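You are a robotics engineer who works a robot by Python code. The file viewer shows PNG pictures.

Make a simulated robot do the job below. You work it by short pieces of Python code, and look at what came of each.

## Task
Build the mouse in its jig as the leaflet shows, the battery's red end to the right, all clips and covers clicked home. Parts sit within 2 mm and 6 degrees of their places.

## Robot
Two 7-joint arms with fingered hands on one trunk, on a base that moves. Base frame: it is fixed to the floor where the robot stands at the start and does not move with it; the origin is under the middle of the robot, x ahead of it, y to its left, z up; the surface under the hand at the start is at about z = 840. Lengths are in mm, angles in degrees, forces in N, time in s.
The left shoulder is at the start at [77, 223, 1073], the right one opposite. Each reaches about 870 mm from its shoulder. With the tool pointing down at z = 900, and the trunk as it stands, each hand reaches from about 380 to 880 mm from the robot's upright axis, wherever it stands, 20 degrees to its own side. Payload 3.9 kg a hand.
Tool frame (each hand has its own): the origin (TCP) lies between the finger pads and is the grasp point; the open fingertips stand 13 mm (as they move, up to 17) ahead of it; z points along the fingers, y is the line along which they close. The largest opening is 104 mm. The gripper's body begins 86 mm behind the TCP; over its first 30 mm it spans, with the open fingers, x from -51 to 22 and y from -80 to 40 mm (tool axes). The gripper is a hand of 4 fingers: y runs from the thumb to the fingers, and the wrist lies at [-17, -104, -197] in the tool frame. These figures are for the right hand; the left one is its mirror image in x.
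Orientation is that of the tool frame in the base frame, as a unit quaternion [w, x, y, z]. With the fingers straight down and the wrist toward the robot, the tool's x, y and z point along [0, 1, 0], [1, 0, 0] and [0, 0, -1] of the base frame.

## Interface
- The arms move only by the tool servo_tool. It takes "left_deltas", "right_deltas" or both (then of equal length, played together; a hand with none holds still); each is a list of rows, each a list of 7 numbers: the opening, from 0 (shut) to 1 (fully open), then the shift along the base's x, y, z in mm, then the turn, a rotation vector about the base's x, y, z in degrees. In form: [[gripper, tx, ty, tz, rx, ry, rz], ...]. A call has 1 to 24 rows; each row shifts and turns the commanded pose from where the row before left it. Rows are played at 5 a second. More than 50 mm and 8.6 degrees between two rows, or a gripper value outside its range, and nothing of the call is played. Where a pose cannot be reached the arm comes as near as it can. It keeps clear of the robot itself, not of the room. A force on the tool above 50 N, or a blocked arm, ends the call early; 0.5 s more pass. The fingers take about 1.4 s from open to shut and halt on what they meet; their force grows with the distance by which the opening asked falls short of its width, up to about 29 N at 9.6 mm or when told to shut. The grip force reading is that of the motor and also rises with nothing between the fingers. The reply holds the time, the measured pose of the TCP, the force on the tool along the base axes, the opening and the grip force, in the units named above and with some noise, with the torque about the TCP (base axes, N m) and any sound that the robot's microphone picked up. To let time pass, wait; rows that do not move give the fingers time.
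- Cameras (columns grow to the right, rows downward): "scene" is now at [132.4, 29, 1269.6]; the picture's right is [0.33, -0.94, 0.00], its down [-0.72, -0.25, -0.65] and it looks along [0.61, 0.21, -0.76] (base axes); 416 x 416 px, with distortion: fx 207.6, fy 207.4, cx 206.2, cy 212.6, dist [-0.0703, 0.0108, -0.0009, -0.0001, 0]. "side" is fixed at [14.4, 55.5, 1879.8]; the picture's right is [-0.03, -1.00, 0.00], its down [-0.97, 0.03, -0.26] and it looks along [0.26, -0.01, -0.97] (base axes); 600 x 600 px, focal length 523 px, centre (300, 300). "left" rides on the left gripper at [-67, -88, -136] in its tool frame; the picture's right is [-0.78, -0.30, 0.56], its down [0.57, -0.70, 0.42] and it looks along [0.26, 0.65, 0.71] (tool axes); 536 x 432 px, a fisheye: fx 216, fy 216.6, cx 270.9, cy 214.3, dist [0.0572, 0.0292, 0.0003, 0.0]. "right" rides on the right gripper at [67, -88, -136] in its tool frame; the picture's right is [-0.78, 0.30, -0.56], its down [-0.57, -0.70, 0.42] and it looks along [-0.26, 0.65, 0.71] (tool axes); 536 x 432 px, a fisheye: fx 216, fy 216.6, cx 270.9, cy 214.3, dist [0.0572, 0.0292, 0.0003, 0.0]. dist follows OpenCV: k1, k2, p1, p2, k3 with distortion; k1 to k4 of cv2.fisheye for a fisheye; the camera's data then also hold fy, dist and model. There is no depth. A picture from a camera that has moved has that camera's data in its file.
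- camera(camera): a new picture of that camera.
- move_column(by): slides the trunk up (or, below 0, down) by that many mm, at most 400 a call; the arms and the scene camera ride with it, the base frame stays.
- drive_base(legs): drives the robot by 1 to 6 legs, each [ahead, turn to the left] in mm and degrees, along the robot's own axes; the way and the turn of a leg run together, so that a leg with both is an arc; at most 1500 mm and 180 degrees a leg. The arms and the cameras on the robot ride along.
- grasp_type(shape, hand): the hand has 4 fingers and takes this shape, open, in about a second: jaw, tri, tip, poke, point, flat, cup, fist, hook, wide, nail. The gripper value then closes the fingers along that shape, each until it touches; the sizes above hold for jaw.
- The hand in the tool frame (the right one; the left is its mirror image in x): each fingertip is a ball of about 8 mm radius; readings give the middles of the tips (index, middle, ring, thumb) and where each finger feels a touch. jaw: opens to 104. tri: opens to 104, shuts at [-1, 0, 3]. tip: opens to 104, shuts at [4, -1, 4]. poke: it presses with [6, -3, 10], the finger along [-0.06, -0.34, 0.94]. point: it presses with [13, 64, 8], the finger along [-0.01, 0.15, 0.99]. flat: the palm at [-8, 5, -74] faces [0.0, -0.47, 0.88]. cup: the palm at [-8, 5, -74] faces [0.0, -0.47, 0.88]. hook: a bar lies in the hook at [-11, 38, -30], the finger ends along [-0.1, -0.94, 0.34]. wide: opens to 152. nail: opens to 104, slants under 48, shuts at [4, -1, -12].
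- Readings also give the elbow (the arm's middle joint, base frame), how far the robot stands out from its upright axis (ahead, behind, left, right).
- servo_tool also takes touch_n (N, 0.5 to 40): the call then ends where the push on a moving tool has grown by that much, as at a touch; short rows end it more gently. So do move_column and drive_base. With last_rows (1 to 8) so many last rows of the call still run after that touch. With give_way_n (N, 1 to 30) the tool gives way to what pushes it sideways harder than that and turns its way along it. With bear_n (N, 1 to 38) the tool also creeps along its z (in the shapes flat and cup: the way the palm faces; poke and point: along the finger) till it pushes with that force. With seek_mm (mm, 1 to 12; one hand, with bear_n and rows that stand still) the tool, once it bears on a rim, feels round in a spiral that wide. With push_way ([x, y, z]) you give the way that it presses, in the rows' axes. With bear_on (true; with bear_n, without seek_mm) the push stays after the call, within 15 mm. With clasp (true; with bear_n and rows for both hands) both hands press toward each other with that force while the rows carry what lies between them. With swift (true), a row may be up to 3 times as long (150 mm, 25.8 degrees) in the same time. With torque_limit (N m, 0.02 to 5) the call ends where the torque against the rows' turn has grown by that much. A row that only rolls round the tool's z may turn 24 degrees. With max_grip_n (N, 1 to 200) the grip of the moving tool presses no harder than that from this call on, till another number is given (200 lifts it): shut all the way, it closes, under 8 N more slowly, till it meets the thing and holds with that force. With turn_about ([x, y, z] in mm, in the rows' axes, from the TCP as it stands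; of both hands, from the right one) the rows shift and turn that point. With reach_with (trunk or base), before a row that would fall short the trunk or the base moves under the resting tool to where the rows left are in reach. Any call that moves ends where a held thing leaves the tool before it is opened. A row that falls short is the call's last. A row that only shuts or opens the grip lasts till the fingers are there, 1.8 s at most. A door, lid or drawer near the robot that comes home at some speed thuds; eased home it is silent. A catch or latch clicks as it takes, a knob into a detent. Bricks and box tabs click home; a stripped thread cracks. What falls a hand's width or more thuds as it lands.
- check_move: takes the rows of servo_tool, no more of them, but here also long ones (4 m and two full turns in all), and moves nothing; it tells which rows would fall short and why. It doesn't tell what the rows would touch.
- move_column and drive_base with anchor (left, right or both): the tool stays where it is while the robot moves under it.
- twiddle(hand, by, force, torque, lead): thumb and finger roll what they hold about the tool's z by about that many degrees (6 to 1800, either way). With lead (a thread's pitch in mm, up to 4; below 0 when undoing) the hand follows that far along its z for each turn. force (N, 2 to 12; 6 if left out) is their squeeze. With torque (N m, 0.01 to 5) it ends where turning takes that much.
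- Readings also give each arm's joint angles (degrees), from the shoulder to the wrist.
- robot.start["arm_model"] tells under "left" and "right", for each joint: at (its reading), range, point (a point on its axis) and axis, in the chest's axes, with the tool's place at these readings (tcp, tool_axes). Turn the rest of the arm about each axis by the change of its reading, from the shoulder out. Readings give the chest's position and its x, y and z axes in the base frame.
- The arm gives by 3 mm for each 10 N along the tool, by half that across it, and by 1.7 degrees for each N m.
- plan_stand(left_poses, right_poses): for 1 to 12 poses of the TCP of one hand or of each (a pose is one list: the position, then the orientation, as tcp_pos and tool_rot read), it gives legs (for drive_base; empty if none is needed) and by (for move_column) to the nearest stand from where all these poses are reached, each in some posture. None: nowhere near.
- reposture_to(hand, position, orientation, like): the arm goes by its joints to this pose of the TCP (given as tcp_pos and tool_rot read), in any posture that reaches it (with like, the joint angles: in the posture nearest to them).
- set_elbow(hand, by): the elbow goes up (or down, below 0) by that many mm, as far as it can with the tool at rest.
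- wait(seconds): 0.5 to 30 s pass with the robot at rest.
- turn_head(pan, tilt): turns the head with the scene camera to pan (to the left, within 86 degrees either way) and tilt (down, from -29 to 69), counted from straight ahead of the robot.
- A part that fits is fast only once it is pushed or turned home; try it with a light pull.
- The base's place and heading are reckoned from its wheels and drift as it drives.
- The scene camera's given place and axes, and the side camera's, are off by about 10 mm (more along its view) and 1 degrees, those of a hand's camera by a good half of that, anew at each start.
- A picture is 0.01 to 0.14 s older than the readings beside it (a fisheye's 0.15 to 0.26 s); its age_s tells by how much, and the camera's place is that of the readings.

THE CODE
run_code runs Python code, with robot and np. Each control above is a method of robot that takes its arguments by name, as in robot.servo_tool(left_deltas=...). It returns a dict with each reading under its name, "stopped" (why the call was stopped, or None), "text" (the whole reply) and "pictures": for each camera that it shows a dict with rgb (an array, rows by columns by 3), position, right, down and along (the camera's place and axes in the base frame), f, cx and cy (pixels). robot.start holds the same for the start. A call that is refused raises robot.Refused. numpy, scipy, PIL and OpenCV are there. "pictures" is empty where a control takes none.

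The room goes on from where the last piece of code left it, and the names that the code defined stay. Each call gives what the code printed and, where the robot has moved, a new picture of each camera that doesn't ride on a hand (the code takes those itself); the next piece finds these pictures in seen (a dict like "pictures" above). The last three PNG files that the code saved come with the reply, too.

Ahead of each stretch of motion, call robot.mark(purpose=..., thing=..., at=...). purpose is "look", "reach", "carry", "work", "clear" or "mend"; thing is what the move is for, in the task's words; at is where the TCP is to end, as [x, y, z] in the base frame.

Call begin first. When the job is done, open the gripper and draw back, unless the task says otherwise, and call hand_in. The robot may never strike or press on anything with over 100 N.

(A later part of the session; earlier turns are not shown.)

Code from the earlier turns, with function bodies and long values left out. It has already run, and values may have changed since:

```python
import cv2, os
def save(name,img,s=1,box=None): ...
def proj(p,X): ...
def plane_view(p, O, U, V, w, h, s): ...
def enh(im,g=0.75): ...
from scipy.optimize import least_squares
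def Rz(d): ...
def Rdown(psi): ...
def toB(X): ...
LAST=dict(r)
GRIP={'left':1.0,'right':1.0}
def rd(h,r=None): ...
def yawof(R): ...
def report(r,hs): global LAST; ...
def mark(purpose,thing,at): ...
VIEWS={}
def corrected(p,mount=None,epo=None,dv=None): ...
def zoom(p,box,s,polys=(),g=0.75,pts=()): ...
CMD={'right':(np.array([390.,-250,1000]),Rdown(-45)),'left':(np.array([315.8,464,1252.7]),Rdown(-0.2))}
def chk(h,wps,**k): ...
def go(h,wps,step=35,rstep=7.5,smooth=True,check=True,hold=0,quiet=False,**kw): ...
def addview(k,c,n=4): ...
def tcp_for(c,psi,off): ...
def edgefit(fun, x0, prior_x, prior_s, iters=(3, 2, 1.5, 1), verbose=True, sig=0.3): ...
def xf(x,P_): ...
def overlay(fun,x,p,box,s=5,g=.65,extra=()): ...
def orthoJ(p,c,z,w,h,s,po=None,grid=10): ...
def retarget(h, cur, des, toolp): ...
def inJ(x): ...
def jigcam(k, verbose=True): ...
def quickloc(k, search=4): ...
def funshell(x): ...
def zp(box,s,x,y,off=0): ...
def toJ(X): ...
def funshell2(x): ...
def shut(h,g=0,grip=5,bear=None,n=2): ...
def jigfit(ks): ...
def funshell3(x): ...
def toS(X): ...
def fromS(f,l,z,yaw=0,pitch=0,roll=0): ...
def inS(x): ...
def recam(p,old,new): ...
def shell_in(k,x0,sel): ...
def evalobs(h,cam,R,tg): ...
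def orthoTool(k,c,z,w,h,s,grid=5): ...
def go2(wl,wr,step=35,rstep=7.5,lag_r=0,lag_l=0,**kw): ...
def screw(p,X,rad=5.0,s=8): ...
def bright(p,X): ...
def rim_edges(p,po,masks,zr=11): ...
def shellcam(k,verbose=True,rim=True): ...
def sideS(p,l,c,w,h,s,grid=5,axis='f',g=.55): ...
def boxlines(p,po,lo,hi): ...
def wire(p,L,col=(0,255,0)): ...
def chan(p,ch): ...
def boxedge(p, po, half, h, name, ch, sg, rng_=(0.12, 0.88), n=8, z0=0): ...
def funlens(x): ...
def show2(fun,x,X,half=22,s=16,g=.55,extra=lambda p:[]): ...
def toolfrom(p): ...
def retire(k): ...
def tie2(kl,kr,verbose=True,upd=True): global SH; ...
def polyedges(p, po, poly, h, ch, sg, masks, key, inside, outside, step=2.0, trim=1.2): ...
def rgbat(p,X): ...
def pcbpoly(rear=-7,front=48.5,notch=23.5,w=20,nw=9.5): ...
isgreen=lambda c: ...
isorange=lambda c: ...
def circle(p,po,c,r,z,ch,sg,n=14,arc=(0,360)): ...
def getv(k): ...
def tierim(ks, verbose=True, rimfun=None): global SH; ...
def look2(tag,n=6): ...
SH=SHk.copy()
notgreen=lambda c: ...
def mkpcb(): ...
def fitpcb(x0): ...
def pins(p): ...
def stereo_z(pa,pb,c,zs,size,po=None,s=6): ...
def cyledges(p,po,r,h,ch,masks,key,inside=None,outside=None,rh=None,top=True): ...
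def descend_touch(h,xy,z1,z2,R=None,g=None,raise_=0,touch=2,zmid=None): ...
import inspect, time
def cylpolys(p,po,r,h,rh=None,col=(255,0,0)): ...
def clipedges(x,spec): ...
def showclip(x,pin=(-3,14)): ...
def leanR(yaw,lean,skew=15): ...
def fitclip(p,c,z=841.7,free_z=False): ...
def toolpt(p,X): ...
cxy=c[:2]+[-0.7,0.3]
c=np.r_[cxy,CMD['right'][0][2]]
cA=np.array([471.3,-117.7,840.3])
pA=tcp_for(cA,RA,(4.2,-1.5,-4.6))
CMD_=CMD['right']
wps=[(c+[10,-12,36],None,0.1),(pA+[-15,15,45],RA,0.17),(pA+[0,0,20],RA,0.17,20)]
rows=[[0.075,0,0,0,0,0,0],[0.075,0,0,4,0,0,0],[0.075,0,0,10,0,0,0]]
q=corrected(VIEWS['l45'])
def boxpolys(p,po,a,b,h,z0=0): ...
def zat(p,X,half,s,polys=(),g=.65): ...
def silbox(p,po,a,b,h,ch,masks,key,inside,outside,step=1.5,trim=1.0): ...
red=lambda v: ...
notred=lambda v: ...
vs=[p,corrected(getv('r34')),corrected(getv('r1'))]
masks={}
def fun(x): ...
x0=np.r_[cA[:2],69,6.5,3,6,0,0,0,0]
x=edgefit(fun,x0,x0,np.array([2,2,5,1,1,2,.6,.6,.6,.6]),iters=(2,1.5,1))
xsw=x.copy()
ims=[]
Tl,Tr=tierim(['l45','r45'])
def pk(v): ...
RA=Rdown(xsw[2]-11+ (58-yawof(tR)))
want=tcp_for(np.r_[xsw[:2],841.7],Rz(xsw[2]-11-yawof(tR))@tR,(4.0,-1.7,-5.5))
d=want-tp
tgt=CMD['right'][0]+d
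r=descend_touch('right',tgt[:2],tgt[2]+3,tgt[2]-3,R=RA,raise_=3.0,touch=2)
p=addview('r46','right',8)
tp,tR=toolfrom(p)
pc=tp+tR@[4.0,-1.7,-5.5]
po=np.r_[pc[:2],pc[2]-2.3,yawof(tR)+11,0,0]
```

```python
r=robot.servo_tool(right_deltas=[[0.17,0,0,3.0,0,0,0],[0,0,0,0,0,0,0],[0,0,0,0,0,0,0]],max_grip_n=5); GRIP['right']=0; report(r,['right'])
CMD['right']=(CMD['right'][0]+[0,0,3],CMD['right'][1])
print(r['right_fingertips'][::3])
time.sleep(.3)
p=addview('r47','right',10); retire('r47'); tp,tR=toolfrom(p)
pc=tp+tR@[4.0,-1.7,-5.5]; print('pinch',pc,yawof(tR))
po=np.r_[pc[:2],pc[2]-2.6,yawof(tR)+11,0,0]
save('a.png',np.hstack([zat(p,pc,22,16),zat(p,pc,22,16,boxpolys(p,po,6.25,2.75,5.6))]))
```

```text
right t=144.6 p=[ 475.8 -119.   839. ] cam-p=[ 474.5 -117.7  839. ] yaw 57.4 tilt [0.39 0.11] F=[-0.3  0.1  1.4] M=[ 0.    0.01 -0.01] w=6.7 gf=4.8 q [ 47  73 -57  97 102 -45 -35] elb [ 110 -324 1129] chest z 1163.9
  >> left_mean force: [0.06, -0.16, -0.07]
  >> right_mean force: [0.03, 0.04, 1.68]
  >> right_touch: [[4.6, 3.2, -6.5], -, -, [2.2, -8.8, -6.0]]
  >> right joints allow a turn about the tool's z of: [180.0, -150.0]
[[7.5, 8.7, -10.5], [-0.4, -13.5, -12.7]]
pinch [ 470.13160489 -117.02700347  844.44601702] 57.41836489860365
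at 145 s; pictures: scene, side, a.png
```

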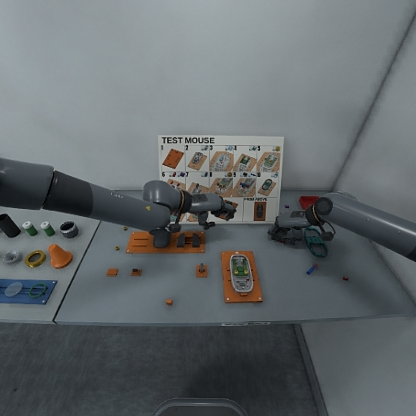

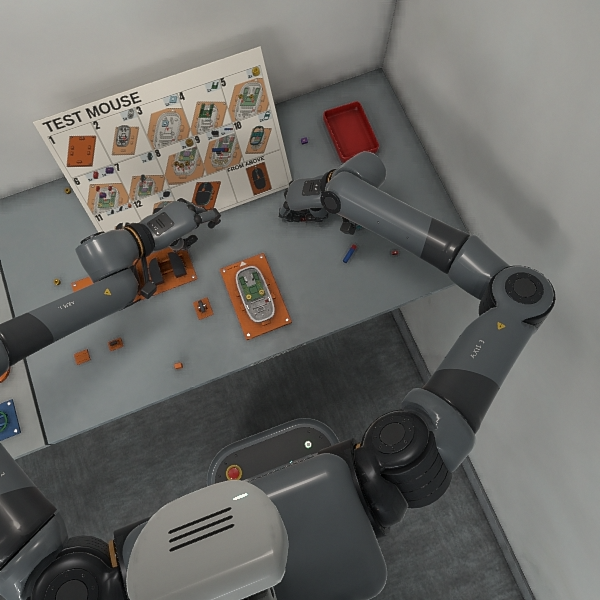

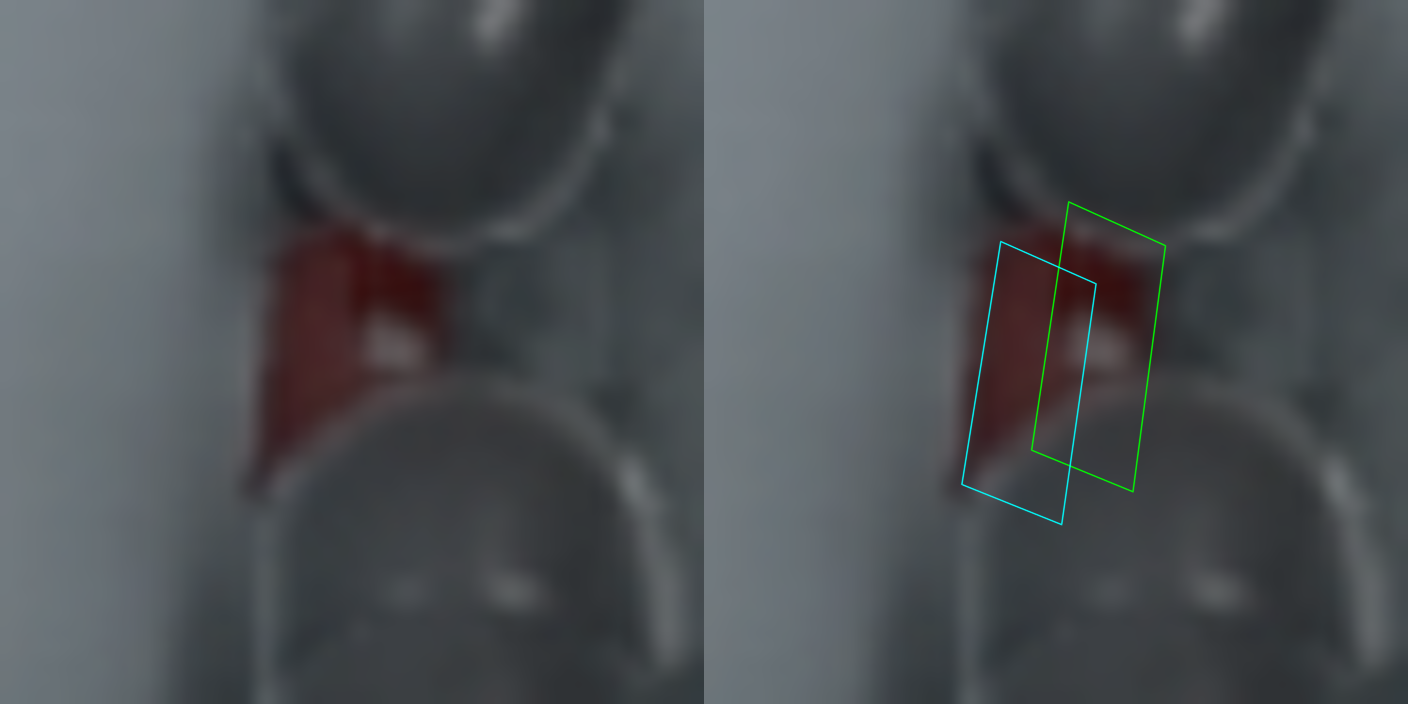

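```python
RS=Rdown(SH[3]-10.3)
pP=tcp_for(xf(SH,[35.6,15.2,14.0]),RS,(4.2,-2.0,-5.5+3.2))+[0.5,-0.8,-0.5]; print(pP)
c=CMD['right'][0]
wps=[(c+[0,0,16],None,None,8),(c+[-20,30,55],None),(pP+[3,-10,30],RS),(pP+[0,0,16],RS),(pP,RS,None,8)]
chk('right',wps)
mark('carry','red switch',pP)
go('right',wps,hold=3)
Cl,Cr=look2('48',10)
tp,tR=toolfrom(Cr); pc=toS(tp+tR@[4.2,-2.0,-2.3]); print(pc)
def pocketpoly(p,f,l,a,b,z=8.6,col=(255,0,255)):
    return [(proj(p,xf(SH,np.array([[f+a,l+b,z],[f-a,l+b,z],[f-a,l-b,z],[f+a,l-b,z],[f+a,l+b,z]]))),col)]
po=fromS(*pc)
save('a.png',np.vstack([np.hstack([zat(p,po[:3],20,14,g=.55),zat(p,po[:3],20,14,boxpolys(p,po,6.25,2.75,5.6)+pocketpoly(p,35.6,14.7,6.9,3.35),g=.55)]) for p in (Cl,Cr)]))
```

```text
[381.52267988  46.46951043 860.31294274]
17 rows: every row is in reach
right t=148.7 p=[382.   48.2 860. ] cam-p=[382.4  50.3 860.1] yaw -9.2 tilt [ 0.13 -0.3 ] F=[-0.6  0.2  0.3] M=[-0.    0.02  0.  ] w=6.4 gf=5.0 q [ 44  56 -69 129  22 -87  92] elb [ 141 -274 1055] chest z 1163.8
  >> left_mean force: [0.13, 0.38, 0.21]
  >> right_mean force: [0.11, 0.06, -0.18]
  >> right_touch: [[4.3, 4.1, -4.7], -, -, [3.7, -8.8, -4.4]]
  >> right joints allow a turn about the tool's z of: [80.0, -190.0]
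   cmd [381.5  46.5 860.3] out [403.0, 487.0]
l48 dv [-1.22  0.51  0.25  0.03  0.    0.01] 12 ['sFL', 'tNR']
r48 dv [-1.26 -0.9  -0.12 -0.07  0.13  0.02] 25 ['swB', 'sFL', 'sNL', 'sNR', 'tNR']
tie [[0.09, 1.08, -0.45], [0.09, 0.85, -0.08]] [31, 27, 81, 44, 55, 103] shell [-0.49 -1.28  0.84 -0.46]
[35.55 18.03 12.99]
at 149 s; pictures: scene, side, a.png
```

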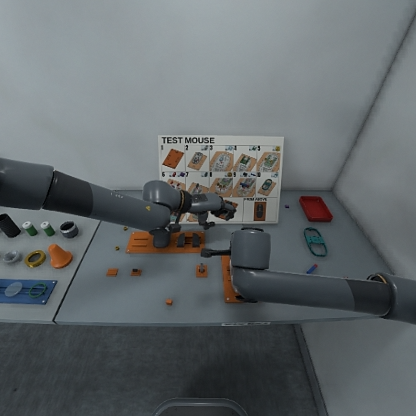

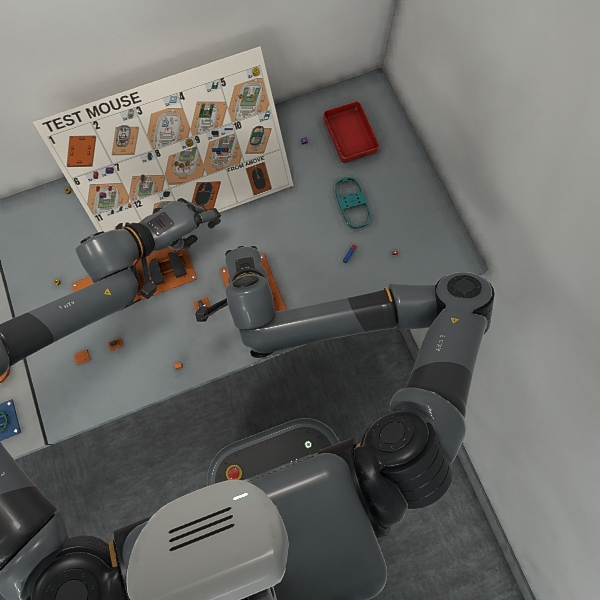

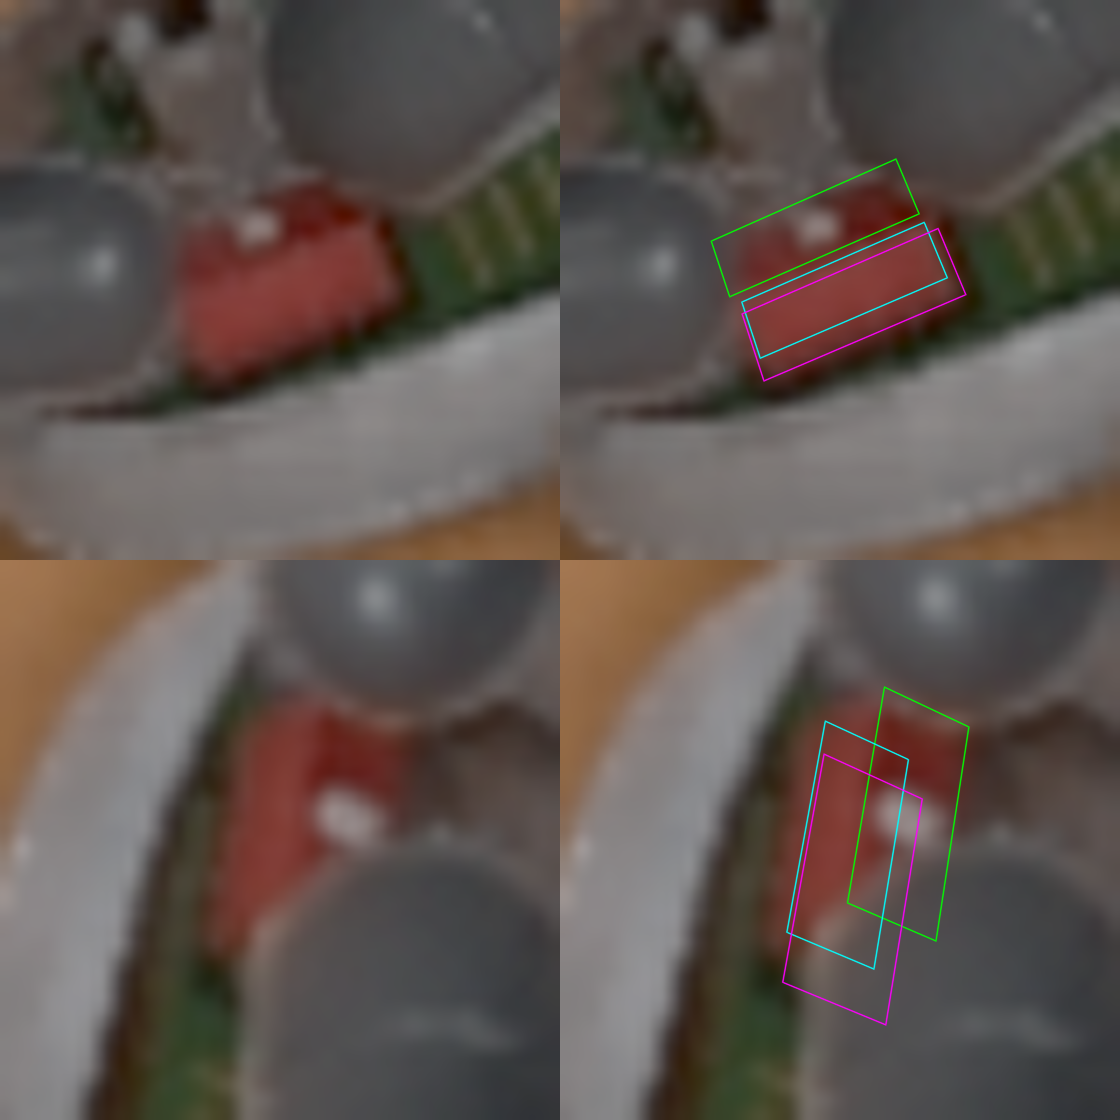

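```python
def blob(p,X,ch='b',rad=2.6,it=4):
    im=chan(p,ch); u=proj(p,np.asarray(X,float)); yy,xx=np.mgrid[:im.shape[0],:im.shape[1]]
    for i in range(it):
        m=(xx-u[0])**2+(yy-u[1])**2<=rad**2; v=im[m]; w=np.clip(v-(v.max()+np.percentile(v,25))/2,0,None)
        u=np.array([(xx[m]*w).sum(),(yy[m]*w).sum()])/w.sum()
    return u
po=fromS(35.3,18.5,12.2)
ub=[blob(p,xf(po,[0,0,6.2])) for p in (Cl,Cr)]; print(ub)
def tri2(ps,us,X0):
    s=least_squares(lambda X:np.concatenate([proj(p,X)-u for p,u in zip(ps,us)]),X0); return s.x,np.round(s.fun,2)
Xb,res=tri2((Cl,Cr),ub,xf(po,[0,0,6])); print('button',toS(Xb),res)
def swedges(x):
    po=np.r_[xf(SH,x[:3]),SH[3]+x[3],x[4],x[5]]; hf=(x[6],x[7]); h=x[8]
    return [boxedge(Cl,po,hf,h,'LU','r',-1,(.1,.9)),boxedge(Cl,po,hf,h,'LB','r',-1,(.15,.7),4),boxedge(Cl,po,hf,h,'RT','r',-1,(.15,.7),6),boxedge(Cl,po,hf,h,'LTx','y',1,(.1,.8),6),
            boxedge(Cr,po,hf,h,'LU','r',-1,(.1,.9)),boxedge(Cr,po,hf,h,'RT','r',-1,(.55,.85),4),boxedge(Cr,po,hf,h,'LTx','y',1,(.6,.85),4),boxedge(Cr,po,hf,h,'LF','r',-1,(.15,.7),4)]
x0=np.r_[35.3,18.5,12.2,0,0,0,6.25,2.75,5.8]
x=edgefit(swedges,x0,x0,np.array([2,2,2,6,6,10,.15,.15,.4]),iters=(2,1.5,1,1)); xs=x.copy()
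po=np.r_[xf(SH,x[:3]),SH[3]+x[3],x[4],x[5]]; print('button by fit',toS(xf(po,[0,0,x[8]+.4])))
ims=[]
for p in (Cl,Cr):
    c_=np.round(proj(p,po[:3]+[0,0,3])).astype(int); box=np.array([c_[0]-16,c_[1]-16,c_[0]+16,c_[1]+16]); ims.append(overlay(swedges,x,p,box,20,.55))
save('a.png',np.hstack(ims))
```

```text
[array([398.784, 212.664]), array([272.12820513, 255.05982906])]
button [35.27 18.03 18.41] [ 0.19  0.12  0.17 -0.1 ]
x [35.47 18.07 11.19  0.06 -1.48  5.03  6.33  2.9   6.34] 
sd [0.25 0.26 0.33 2.54 2.93 2.3  0.13 0.12 0.24]
edges [(8, 8, 0.12), (4, 4, 0.08), (6, 6, 0.12), (6, 6, 0.06), (8, 8, 0.01), (4, 4, 0.37), (4, 4, 0.12), (4, 4, 0.13)]
button by fit [35.3  17.47 17.9 ]
at 149 s; pictures: a.png
```

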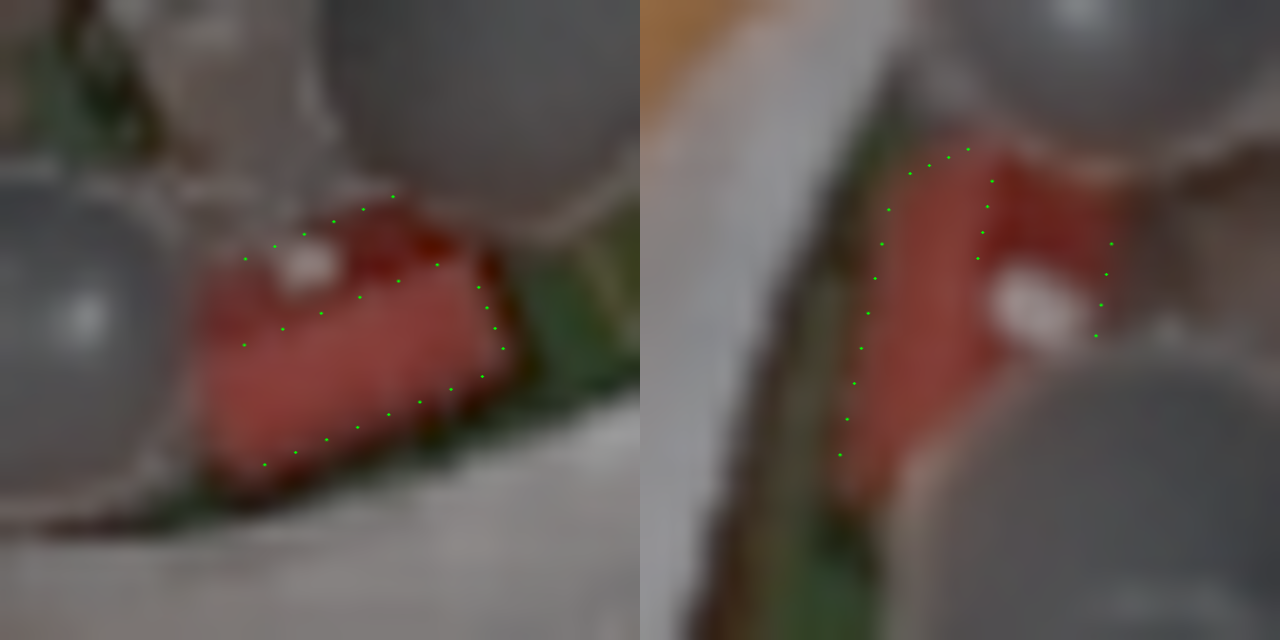

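```python
def dS(f,l,z): return Rz(SH[3])@np.array([f,l,z],float)
c=CMD['right'][0].copy()
mark('carry','red switch',c+dS(.25,-3.3,-3.5))
go('right',[(c+dS(.25,-3.4,-1.0),None,None,2)],hold=3,touch_n=2)
Cl,Cr=look2('49',10)
def fitsw(f,l,z,show=True,pl=14.7):
    x0=np.r_[f,l,z,0,0,3,6.35,2.9,6.4]
    po=fromS(f,l,z); ub=[blob(p,xf(po,[0,0,7])) for p in (Cl,Cr)]; Xb,res=tri2((Cl,Cr),ub,xf(po,[0,0,7])); print('button',toS(Xb),res)
    x0[:3]=toS(Xb)-[0,0,7]
    x=edgefit(swedges,x0,x0,np.array([1,1,1,6,6,6,.05,.05,.1]),iters=(1.5,1,1))
    tp,tR=toolfrom(Cr); print('tool says',toS(tp+tR@[4.2,-2.0,-2.3]))
    po=np.r_[xf(SH,x[:3]),SH[3]+x[3],x[4],x[5]]; rows_=[]
    for p in (Cl,Cr):
        c_=np.round(proj(p,po[:3]+[0,0,3])).astype(int); box=np.array([c_[0]-18,c_[1]-18,c_[0]+18,c_[1]+18])
        rows_.append(np.hstack([zoom(p,box,14,g=.55),overlay(swedges,x,p,box,14,.55,pocketpoly(p,35.6,pl,6.9,3.35))]))
    save('a.png',np.vstack(rows_)); return x
xs=fitsw(35.6,15,10.3)
```

```text
right t=150.1 p=[382.   43.8 859.4] cam-p=[380.   47.  858.8] yaw -9.2 tilt [-0.   -0.33] F=[0.  0.3 0.5] M=[ 0.01 -0.01  0.  ] w=6.4 gf=5.0 q [ 44  56 -69 130  22 -86  91] elb [ 139 -276 1058] chest z 1163.8
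  >> left_mean force: [-0.25, -0.19, -0.1]
  >> right_mean force: [-0.15, 0.0, 0.14]
  >> right_touch: [[4.4, 4.2, -4.3], -, -, [3.5, -8.5, -4.2]]
  >> right joints allow a turn about the tool's z of: [80.0, -190.0]
   cmd [381.8  43.1 859.3] out [403.0, 489.0]
l49 dv [-1.31  0.43  0.34  0.03  0.    0.  ] 12 ['sFL', 'tNR']
r49 dv [ 0.58 -1.25  0.91 -0.03 -0.    0.01] 24 ['swB', 'sFL', 'sNL', 'sNR', 'tNR']
tie [[0.04, 0.21, -0.37], [0.05, -0.24, -0.34]] [30, 50, 96, 46, 58, 107] shell [-0.53 -1.26  0.84 -0.39]
button [35.01 14.2  17.71] [-0.05 -0.03 -0.04  0.03]
x [35.24 14.47 11.12  1.06 -2.35  4.7   6.36  2.91  6.43] 
sd [0.23 0.22 0.27 2.31 2.7  1.75 0.05 0.05 0.09]
edges [(8, 8, 0.03), (4, 4, 0.07), (6, 6, 0.19), (5, 6, 0.09), (8, 8, 0.0), (4, 4, 0.25), (4, 4, 0.06), (4, 4, 0.08)]
tool says [35.3  14.26 12.54]
at 150 s; pictures: scene, side, a.png
```

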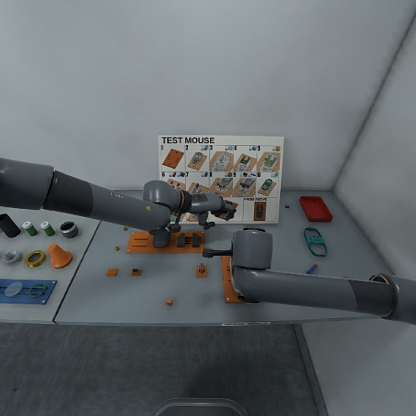

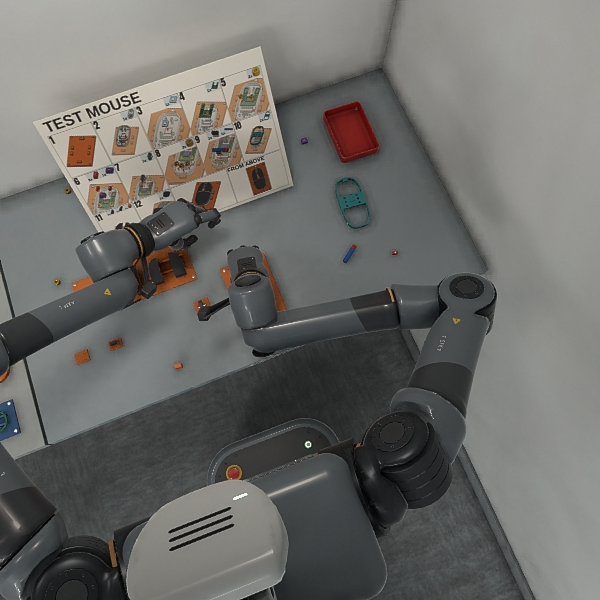

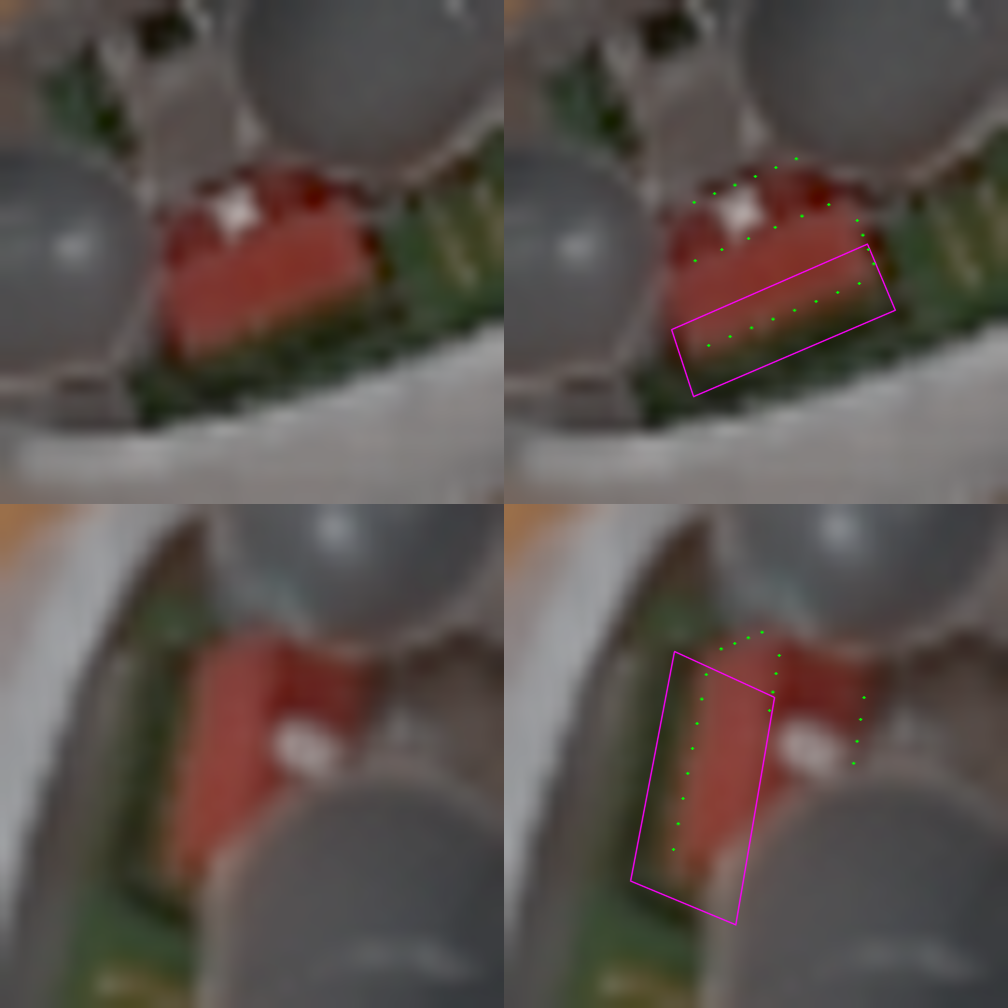

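```python
c=CMD['right'][0].copy(); z_hover=rd('right')[0][2]
mark('carry','red switch',c+dS(.4,.3,-3.5))
cxy=(c+dS(.45,.35,0))[:2]
r=go('right',[(c+dS(.45,.35,-0.7),None,None,1.0),(c+dS(.45,.35,-7),None,None,0.8)],smooth=False,touch_n=1.5)
print(rd('right')[0][2]-z_hover)
time.sleep(.3)
Cl,Cr=look2('50',10)
xs=fitsw(35.6,14.7,8)
```

```text
right t=151.4 p=[382.2  43.5 858.9] cam-p=[381.7  46.6 858.6] yaw -9.2 tilt [ 0.06 -0.36] F=[ 0.2 -0.5  0.2] M=[0.02 0.02 0.01] w=6.5 gf=5.3 q [ 44  56 -69 129  22 -86  91] elb [ 141 -275 1060] chest z 1163.8
  >> right_touch: [[3.8, 5.2, -4.9], -, -, [2.9, -9.0, -5.5]]
  >> right joints allow a turn about the tool's z of: [80.0, -190.0]
  >> stopped in row 4 (right hand): the force on the tool changed by as much as was asked; the commanded pose now lies on the row's line, as far along as the tool got
  STOPPED: stopped in row 4 (right hand): the force on the tool changed by as much as was asked; the commanded pose now lies on the row's line, as far along as the tool got
   cmd [382.2  43.5 858.9] out [403.0, 489.0]
-0.5
l50 dv [-1.29  0.48  0.33  0.03  0.    0.  ] 12 ['sFL', 'tNR']
r50 dv [ 0.16 -0.87 -0.27 -0.    0.06  0.02] 23 ['swB', 'sFL', 'sNL', 'sNR', 'tNR']
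tie [[-0.36, 0.22, -0.24], [-0.54, -0.36, -0.22]] [33, 35, 96, 45, 57, 107] shell [-0.07 -1.2   0.84 -0.85]
button [36.04 13.81 15.33] [ 0.03  0.02  0.03 -0.02]
x [35.94 14.16  9.19  2.9  -1.51  4.02  6.35  2.91  6.4 ] 
sd [0.24 0.22 0.28 2.38 2.77 1.92 0.05 0.05 0.09]
edges [(8, 8, 0.01), (4, 4, 0.07), (6, 6, 0.13), (5, 6, 0.1), (8, 8, 0.01), (4, 4, 0.25), (4, 4, 0.25), (4, 4, 0.04)]
tool says [35.72 14.49 11.19]
at 151 s; pictures: scene, side, a.png
```

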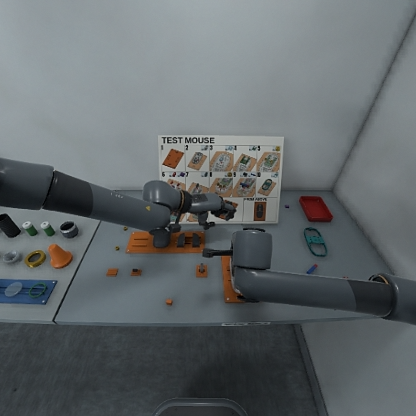

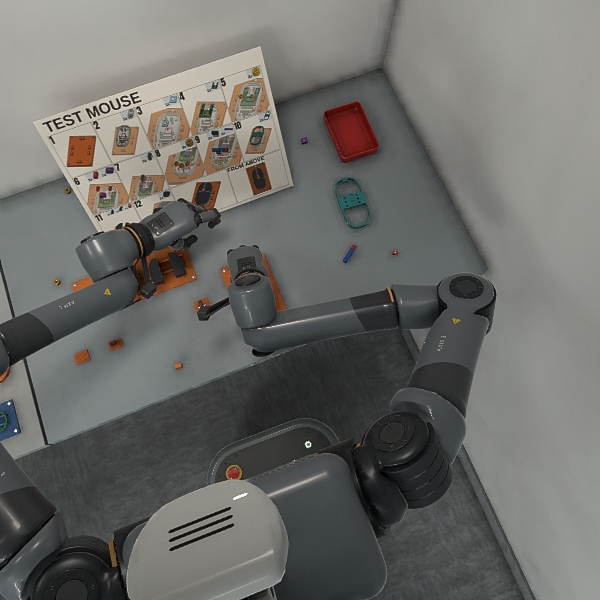

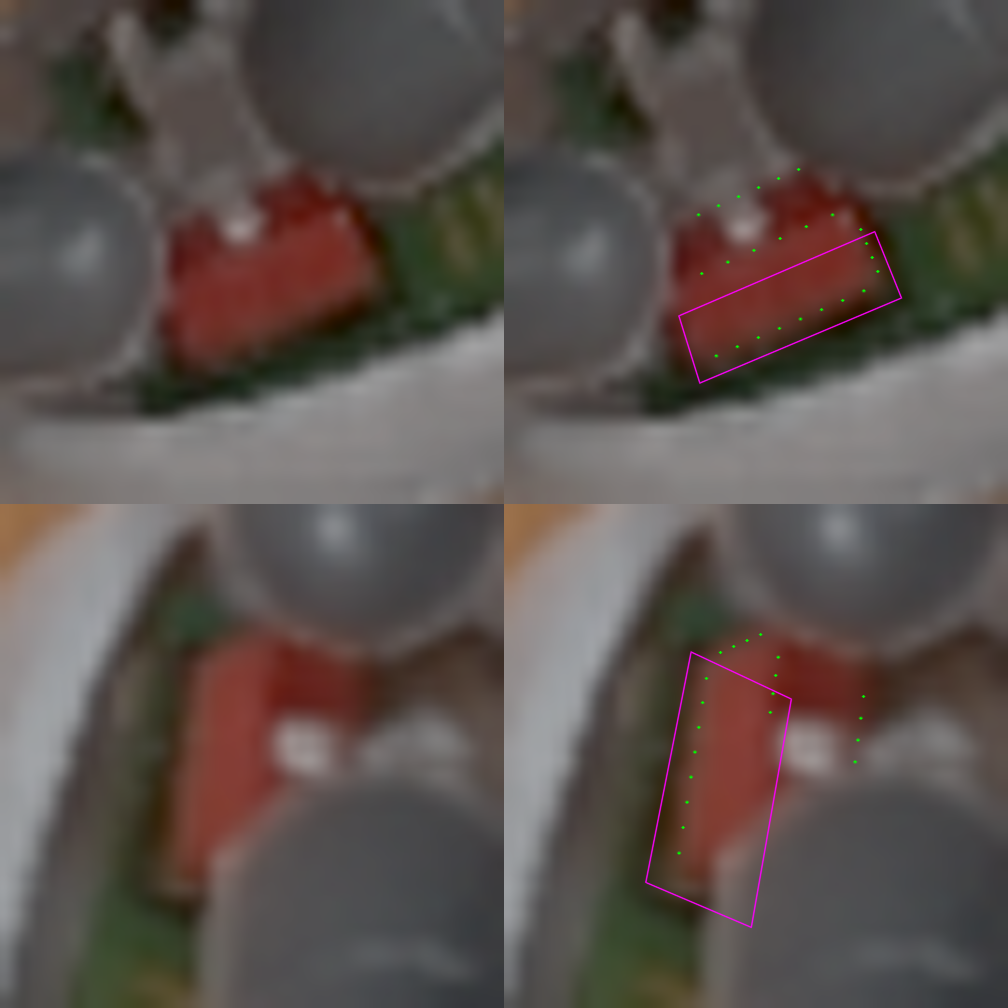

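```python
CMD['right']=(np.r_[cxy,c[2]-1.4],CMD['right'][1])
tp,tR=toolfrom(Cr)
cur=fromS(35.8,14.3,9.4,2,0,4); des=fromS(35.6,14.7,9.4,0,0,-2)
p1,R1=retarget('right',cur,des,tp); print(p1-CMD['right'][0])
mark('carry','red switch',p1-[0,0,2])
z_hover=rd('right')[0][2]
r=go('right',[(p1,R1,None,1.0),(p1-[0,0,5],None,None,0.8)],rstep=3.5,smooth=False,touch_n=1.5)
cxy=p1[:2]
print(rd('right')[0][2]-z_hover)
time.sleep(.3)
Cl,Cr=look2('51',10)
xs=fitsw(35.6,14.7,8)
```

```text
[-0.35284969  0.33224275  0.45578942]
right t=153.1 p=[381.5  44.5 856.6] cam-p=[379.7  46.7 858.3] yaw -11.4 tilt [-0.1 -5.9] F=[ 0.1 -0.4  0.3] M=[0. 0. 0.] w=6.9 gf=4.6 q [ 47  52 -71 127  22 -94  92] elb [ 155 -260 1054] chest z 1163.8
  >> right_touch: [[3.9, 4.4, -4.8], -, -, [2.5, -9.1, -5.9]]
  >> right joints allow a turn about the tool's z of: [70.0, -170.0]
  >> stopped in row 6 (right hand): the force on the tool changed by as much as was asked; the commanded pose now lies on the row's line, as far along as the tool got
  STOPPED: stopped in row 6 (right hand): the force on the tool changed by as much as was asked; the commanded pose now lies on the row's line, as far along as the tool got
   cmd [381.5  44.5 856.6] out [403.0, 470.0]
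-2.2999999999999545
l51 dv [-1.39  0.5   0.45  0.03 -0.   -0.  ] 12 ['sFL', 'tNR']
r51 dv [ 1.45 -0.37  0.05 -0.05  0.06  0.02] 20 ['swB', 'sFL', 'sNL', 'tNR']
tie [[0.18, 0.16, -0.2], [-0.0, -0.32, -0.26]] [31, 9, 71, 45, 32, 104] shell [-0.16 -1.12  0.84 -1.07]
button [35.33 15.36 15.66] [ 0.12  0.1   0.12 -0.05]
x [35.4  15.17  9.26  1.31 -2.27 -0.94  6.35  2.91  6.41] 
sd [0.28 0.31 0.35 2.82 2.96 2.24 0.05 0.05 0.09]
edges [(8, 8, 0.06), (4, 4, 0.01), (6, 6, 0.23), (4, 6, 0.06), (8, 8, 0.08), (4, 4, 0.21), (2, 4, 0.34), (4, 4, 0.01)]
tool says [35.29 15.35 10.85]
at 153 s; pictures: scene, side, a.png
```

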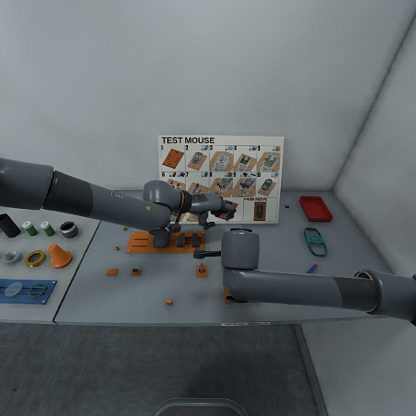

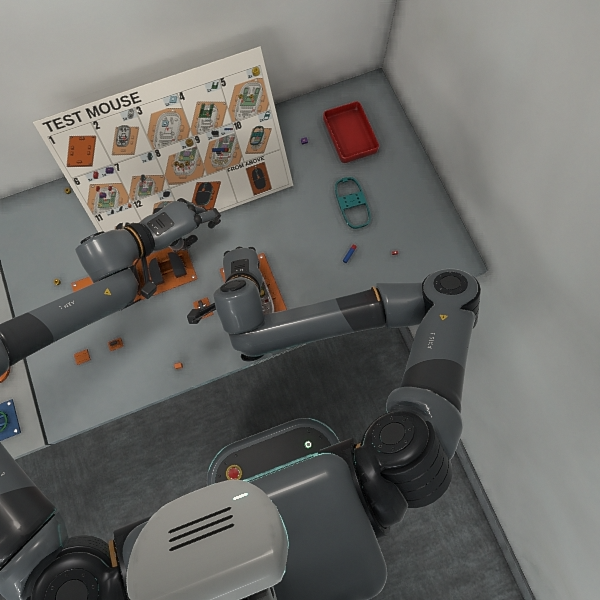

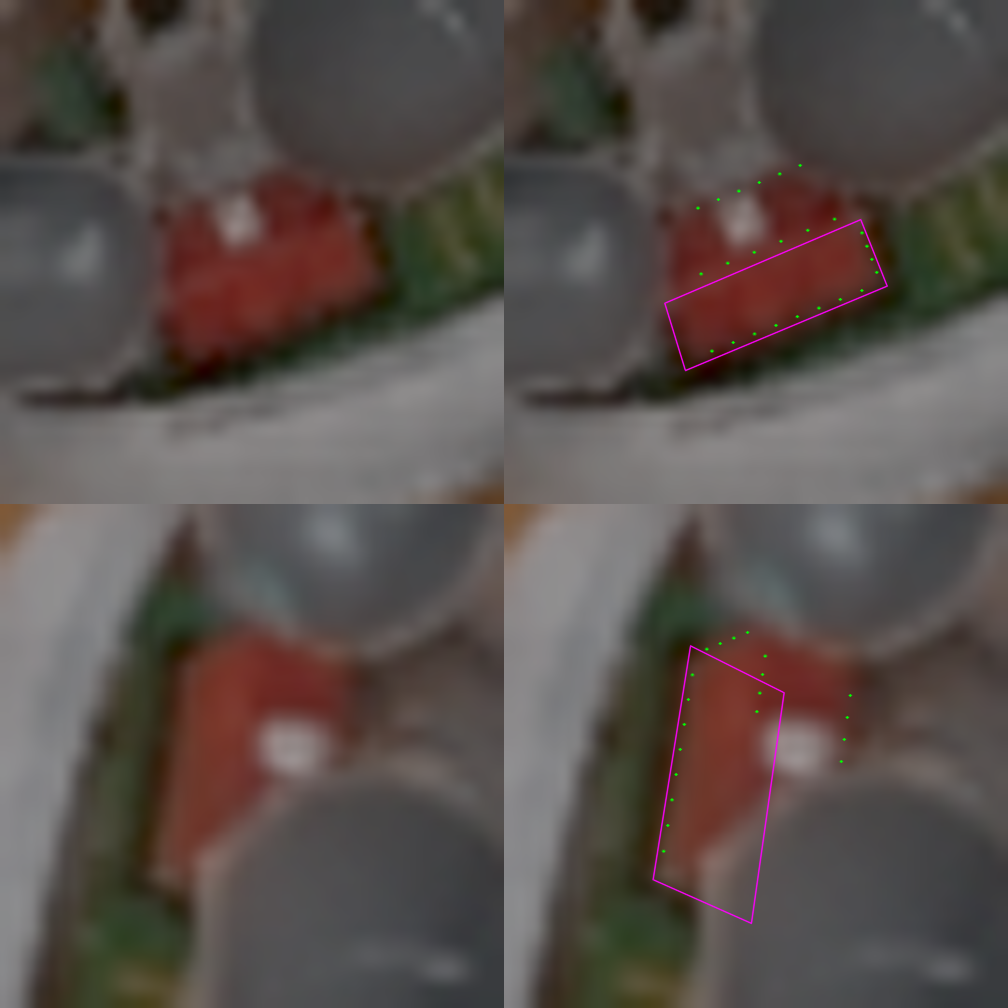

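```python
c=np.r_[cxy,CMD['right'][0][2]]
mark('work','red switch',c+dS(.2,.3,-1))
rows=[[0,*toB(dS(.25,.35,0.3)),0,0,0]]+[[0,0,0,-.8,0,0,0]]*5
r=robot.servo_tool(right_deltas=[[float(a) for a in w] for w in rows],touch_n=4); report(r,['right'])
cxy=cxy+dS(.25,.35,0)[:2]; CMD['right']=(np.r_[cxy,rd('right')[0][2]],R1)
time.sleep(.3)
Cl,Cr=look2('52',10)
xs=fitsw(35.6,15,8,pl=15)
```

```text
right t=155.1 p=[381.1  45.  855.8] cam-p=[381.   47.9 857.5] yaw -11.3 tilt [-0.13 -5.97] F=[-0.5 -0.9  1.3] M=[0.05 0.   0.  ] w=7.1 gf=5.0 q [ 46  52 -71 127  21 -94  92] elb [ 156 -259 1052] chest z 1163.8
  >> right_touch: [[4.1, 4.2, -4.7], -, -, [2.3, -8.5, -6.5]]
  >> right joints allow a turn about the tool's z of: [70.0, -170.0]
  >> heard: snap
  >> stopped in row 6 (right hand): the force on the tool changed by as much as was asked; the commanded pose now lies on the row's line, as far along as the tool got
  STOPPED: stopped in row 6 (right hand): the force on the tool changed by as much as was asked; the commanded pose now lies on the row's line, as far along as the tool got
l52 dv [-1.09  0.43  0.1   0.03  0.01  0.01] 12 ['sFL', 'tNR']
r52 dv [-0.3  -1.72 -0.34  0.05  0.04  0.01] 20 ['swB', 'sFL', 'sNL', 'tNR']
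tie [[0.19, 0.06, -0.15], [0.16, -0.52, -0.34]] [28, 12, 68, 46, 32, 103] shell [-0.33 -0.88  0.84 -1.27]
button [35.25 15.14 13.98] [ 0.03  0.03  0.03 -0.01]
x [35.19 15.22  7.85 -0.2  -2.4   1.31  6.35  2.89  6.38] 
sd [0.28 0.3  0.36 2.67 3.06 2.6  0.05 0.05 0.09]
edges [(8, 8, 0.14), (4, 4, 0.03), (6, 6, 0.11), (4, 6, 0.14), (8, 8, 0.05), (4, 4, 0.23), (0, 4, None), (4, 4, 0.09)]
tool says [35.02 15.22  9.43]
at 155 s; pictures: scene, side, a.png
```

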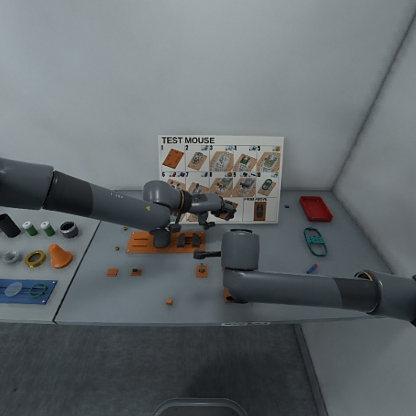

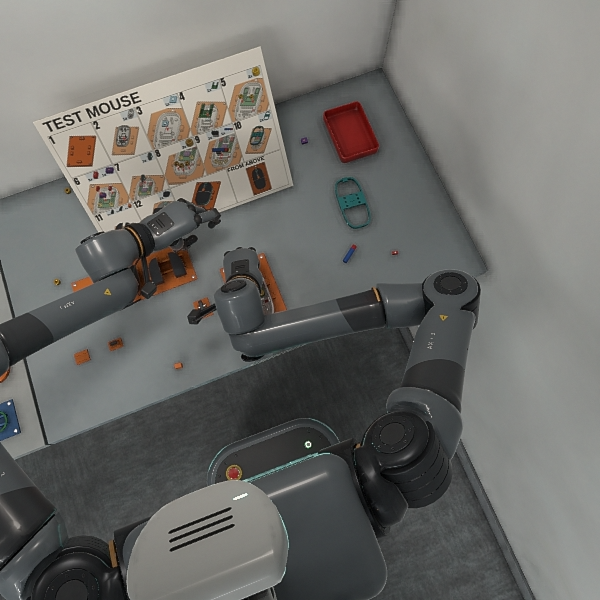

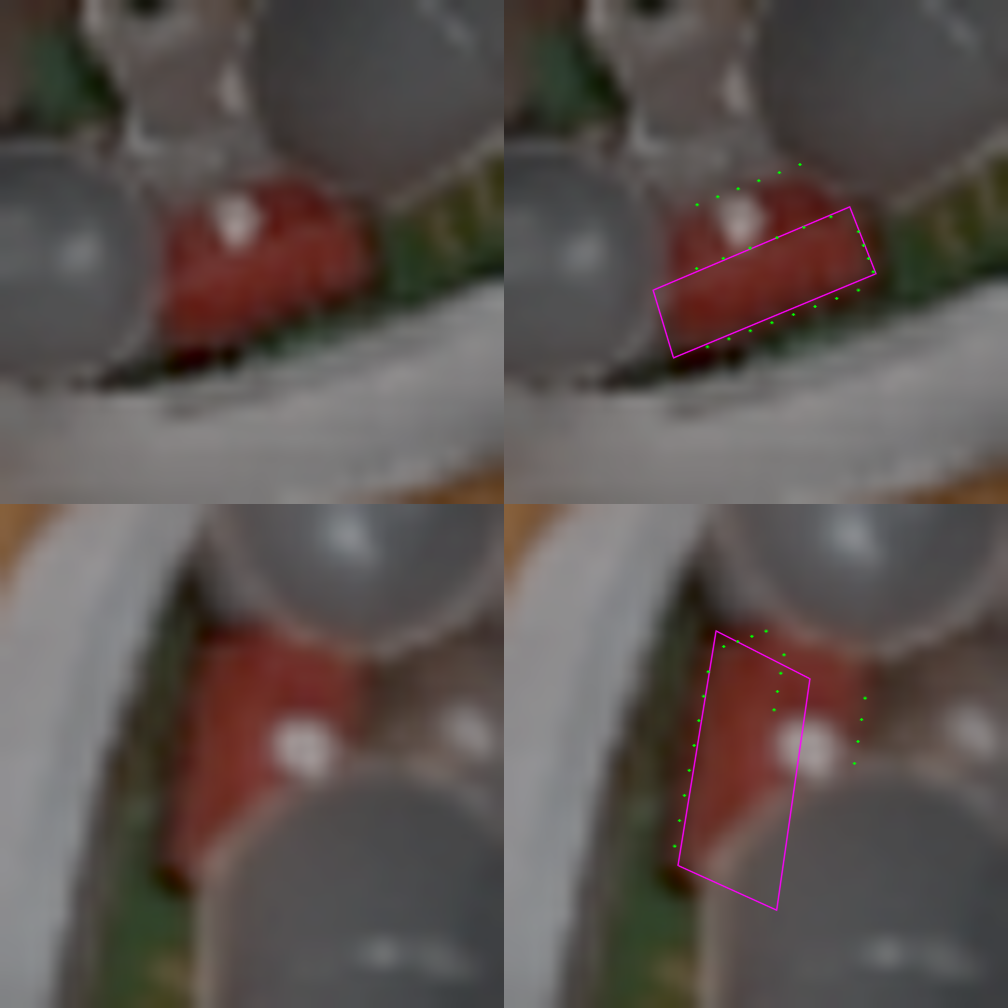

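```python
print([k for k in VIEWS])
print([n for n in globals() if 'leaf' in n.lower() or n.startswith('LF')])
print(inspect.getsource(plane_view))
import os; print(os.getcwd(), sorted(os.listdir('.'))[:60])
```

```text
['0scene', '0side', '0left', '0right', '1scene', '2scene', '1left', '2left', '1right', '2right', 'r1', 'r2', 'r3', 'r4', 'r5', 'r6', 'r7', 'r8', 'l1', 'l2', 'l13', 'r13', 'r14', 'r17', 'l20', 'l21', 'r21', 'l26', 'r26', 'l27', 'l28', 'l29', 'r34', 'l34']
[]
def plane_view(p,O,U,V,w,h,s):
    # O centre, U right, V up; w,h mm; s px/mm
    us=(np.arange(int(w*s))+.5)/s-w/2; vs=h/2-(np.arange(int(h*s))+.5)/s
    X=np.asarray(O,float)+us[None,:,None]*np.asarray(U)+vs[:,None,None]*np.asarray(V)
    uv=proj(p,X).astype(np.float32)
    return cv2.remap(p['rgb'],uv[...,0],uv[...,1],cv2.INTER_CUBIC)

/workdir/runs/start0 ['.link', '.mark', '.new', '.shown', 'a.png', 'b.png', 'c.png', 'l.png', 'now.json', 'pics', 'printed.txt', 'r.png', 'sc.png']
at 155 s; pictures: none, as the robot has not moved
```

```python
O=np.array([557,97.5,841.]); V=np.array([143,0,263.]); V/=np.linalg.norm(V); U=np.array([0,-1.,0])
best=[]
allk=[k for k in VIEWS]+[k for k in globals().get('OLD',{})]
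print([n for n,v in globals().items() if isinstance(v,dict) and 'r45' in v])
src=[v for n,v in globals().items() if isinstance(v,dict) and 'r45' in v][0]
for k in list(VIEWS)+list(src):
    try: p=corrected(getv(k))
    except Exception as e: continue
    for nm,c in (('L',O+V*150-U*130),('M',O+V*190),('R',O+V*170+U*130)):
        d=p['position']-c; n=np.cross(U,V); dist=np.linalg.norm(d); u=proj(p,c)
        if (u-[268,216]).dot(u-[268,216])<250**2 and 0<u[1]<430: best.append((nm,round(float(p['f']/dist*np.sqrt(abs(d@n)/dist)),2),k))
for nm in 'LMR': print(sorted([b for b in best if b[0]==nm],key=lambda b:-b[1])[:8])
```

```text
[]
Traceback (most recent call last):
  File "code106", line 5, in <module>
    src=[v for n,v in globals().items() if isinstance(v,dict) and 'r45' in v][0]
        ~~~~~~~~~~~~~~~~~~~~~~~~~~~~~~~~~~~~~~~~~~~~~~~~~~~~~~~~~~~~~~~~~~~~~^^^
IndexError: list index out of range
at 155 s; pictures: none, as the robot has not moved
```

```python
LO,LV,LU=O,V,U; V={}
cands=[(k,corrected(VIEWS[k])) for k in VIEWS]+[('r45',Tr),('l45',Tl),('r52',Cr)]
best=[]
for k,p in cands:
    for nm,c in (('L',LO+LV*150-LU*130),('M',LO+LV*190),('R',LO+LV*170+LU*130)):
        d=p['position']-c; n=np.cross(LU,LV); dist=np.linalg.norm(d); u=proj(p,c); H,W=p['rgb'].shape[:2]
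        if 0<u[0]<W and 0<u[1]<H and (c-p['position'])@p['along']>0.25*dist: best.append((nm,round(float(p['f']/dist*np.sqrt(abs(d@n)/dist)),2),k))
for nm in 'LMR': print(sorted([b for b in best if b[0]==nm],key=lambda b:-b[1])[:8])
D_=dict(cands)
save('a.png',enh(plane_view(D_['r45'],LO+LV*150,LU,LV,440,310,3.4),.8))
save('b.png',enh(plane_view(D_['l45'],LO+LV*150,LU,LV,440,310,3.4),.8))
```

```text
[('L', 1.05, 'l1'), ('L', 0.79, 'l21'), ('L', 0.79, 'l26'), ('L', 0.79, 'l29'), ('L', 0.79, 'l34'), ('L', 0.79, 'l45'), ('L', 0.48, '0left'), ('L', 0.48, 'l2')]
[('M', 0.65, 'l21'), ('M', 0.65, 'l34'), ('M', 0.65, 'l45'), ('M', 0.58, 'r52'), ('M', 0.55, 'r21'), ('M', 0.53, '0left'), ('M', 0.53, 'r26'), ('M', 0.5, 'r8')]
[('R', 0.75, 'r26'), ('R', 0.66, 'r1'), ('R', 0.66, 'r45'), ('R', 0.57, 'r8'), ('R', 0.56, 'r13'), ('R', 0.51, 'r21'), ('R', 0.51, 'r52'), ('R', 0.5, 'l21')]
at 155 s; pictures: a.png, b.png
```

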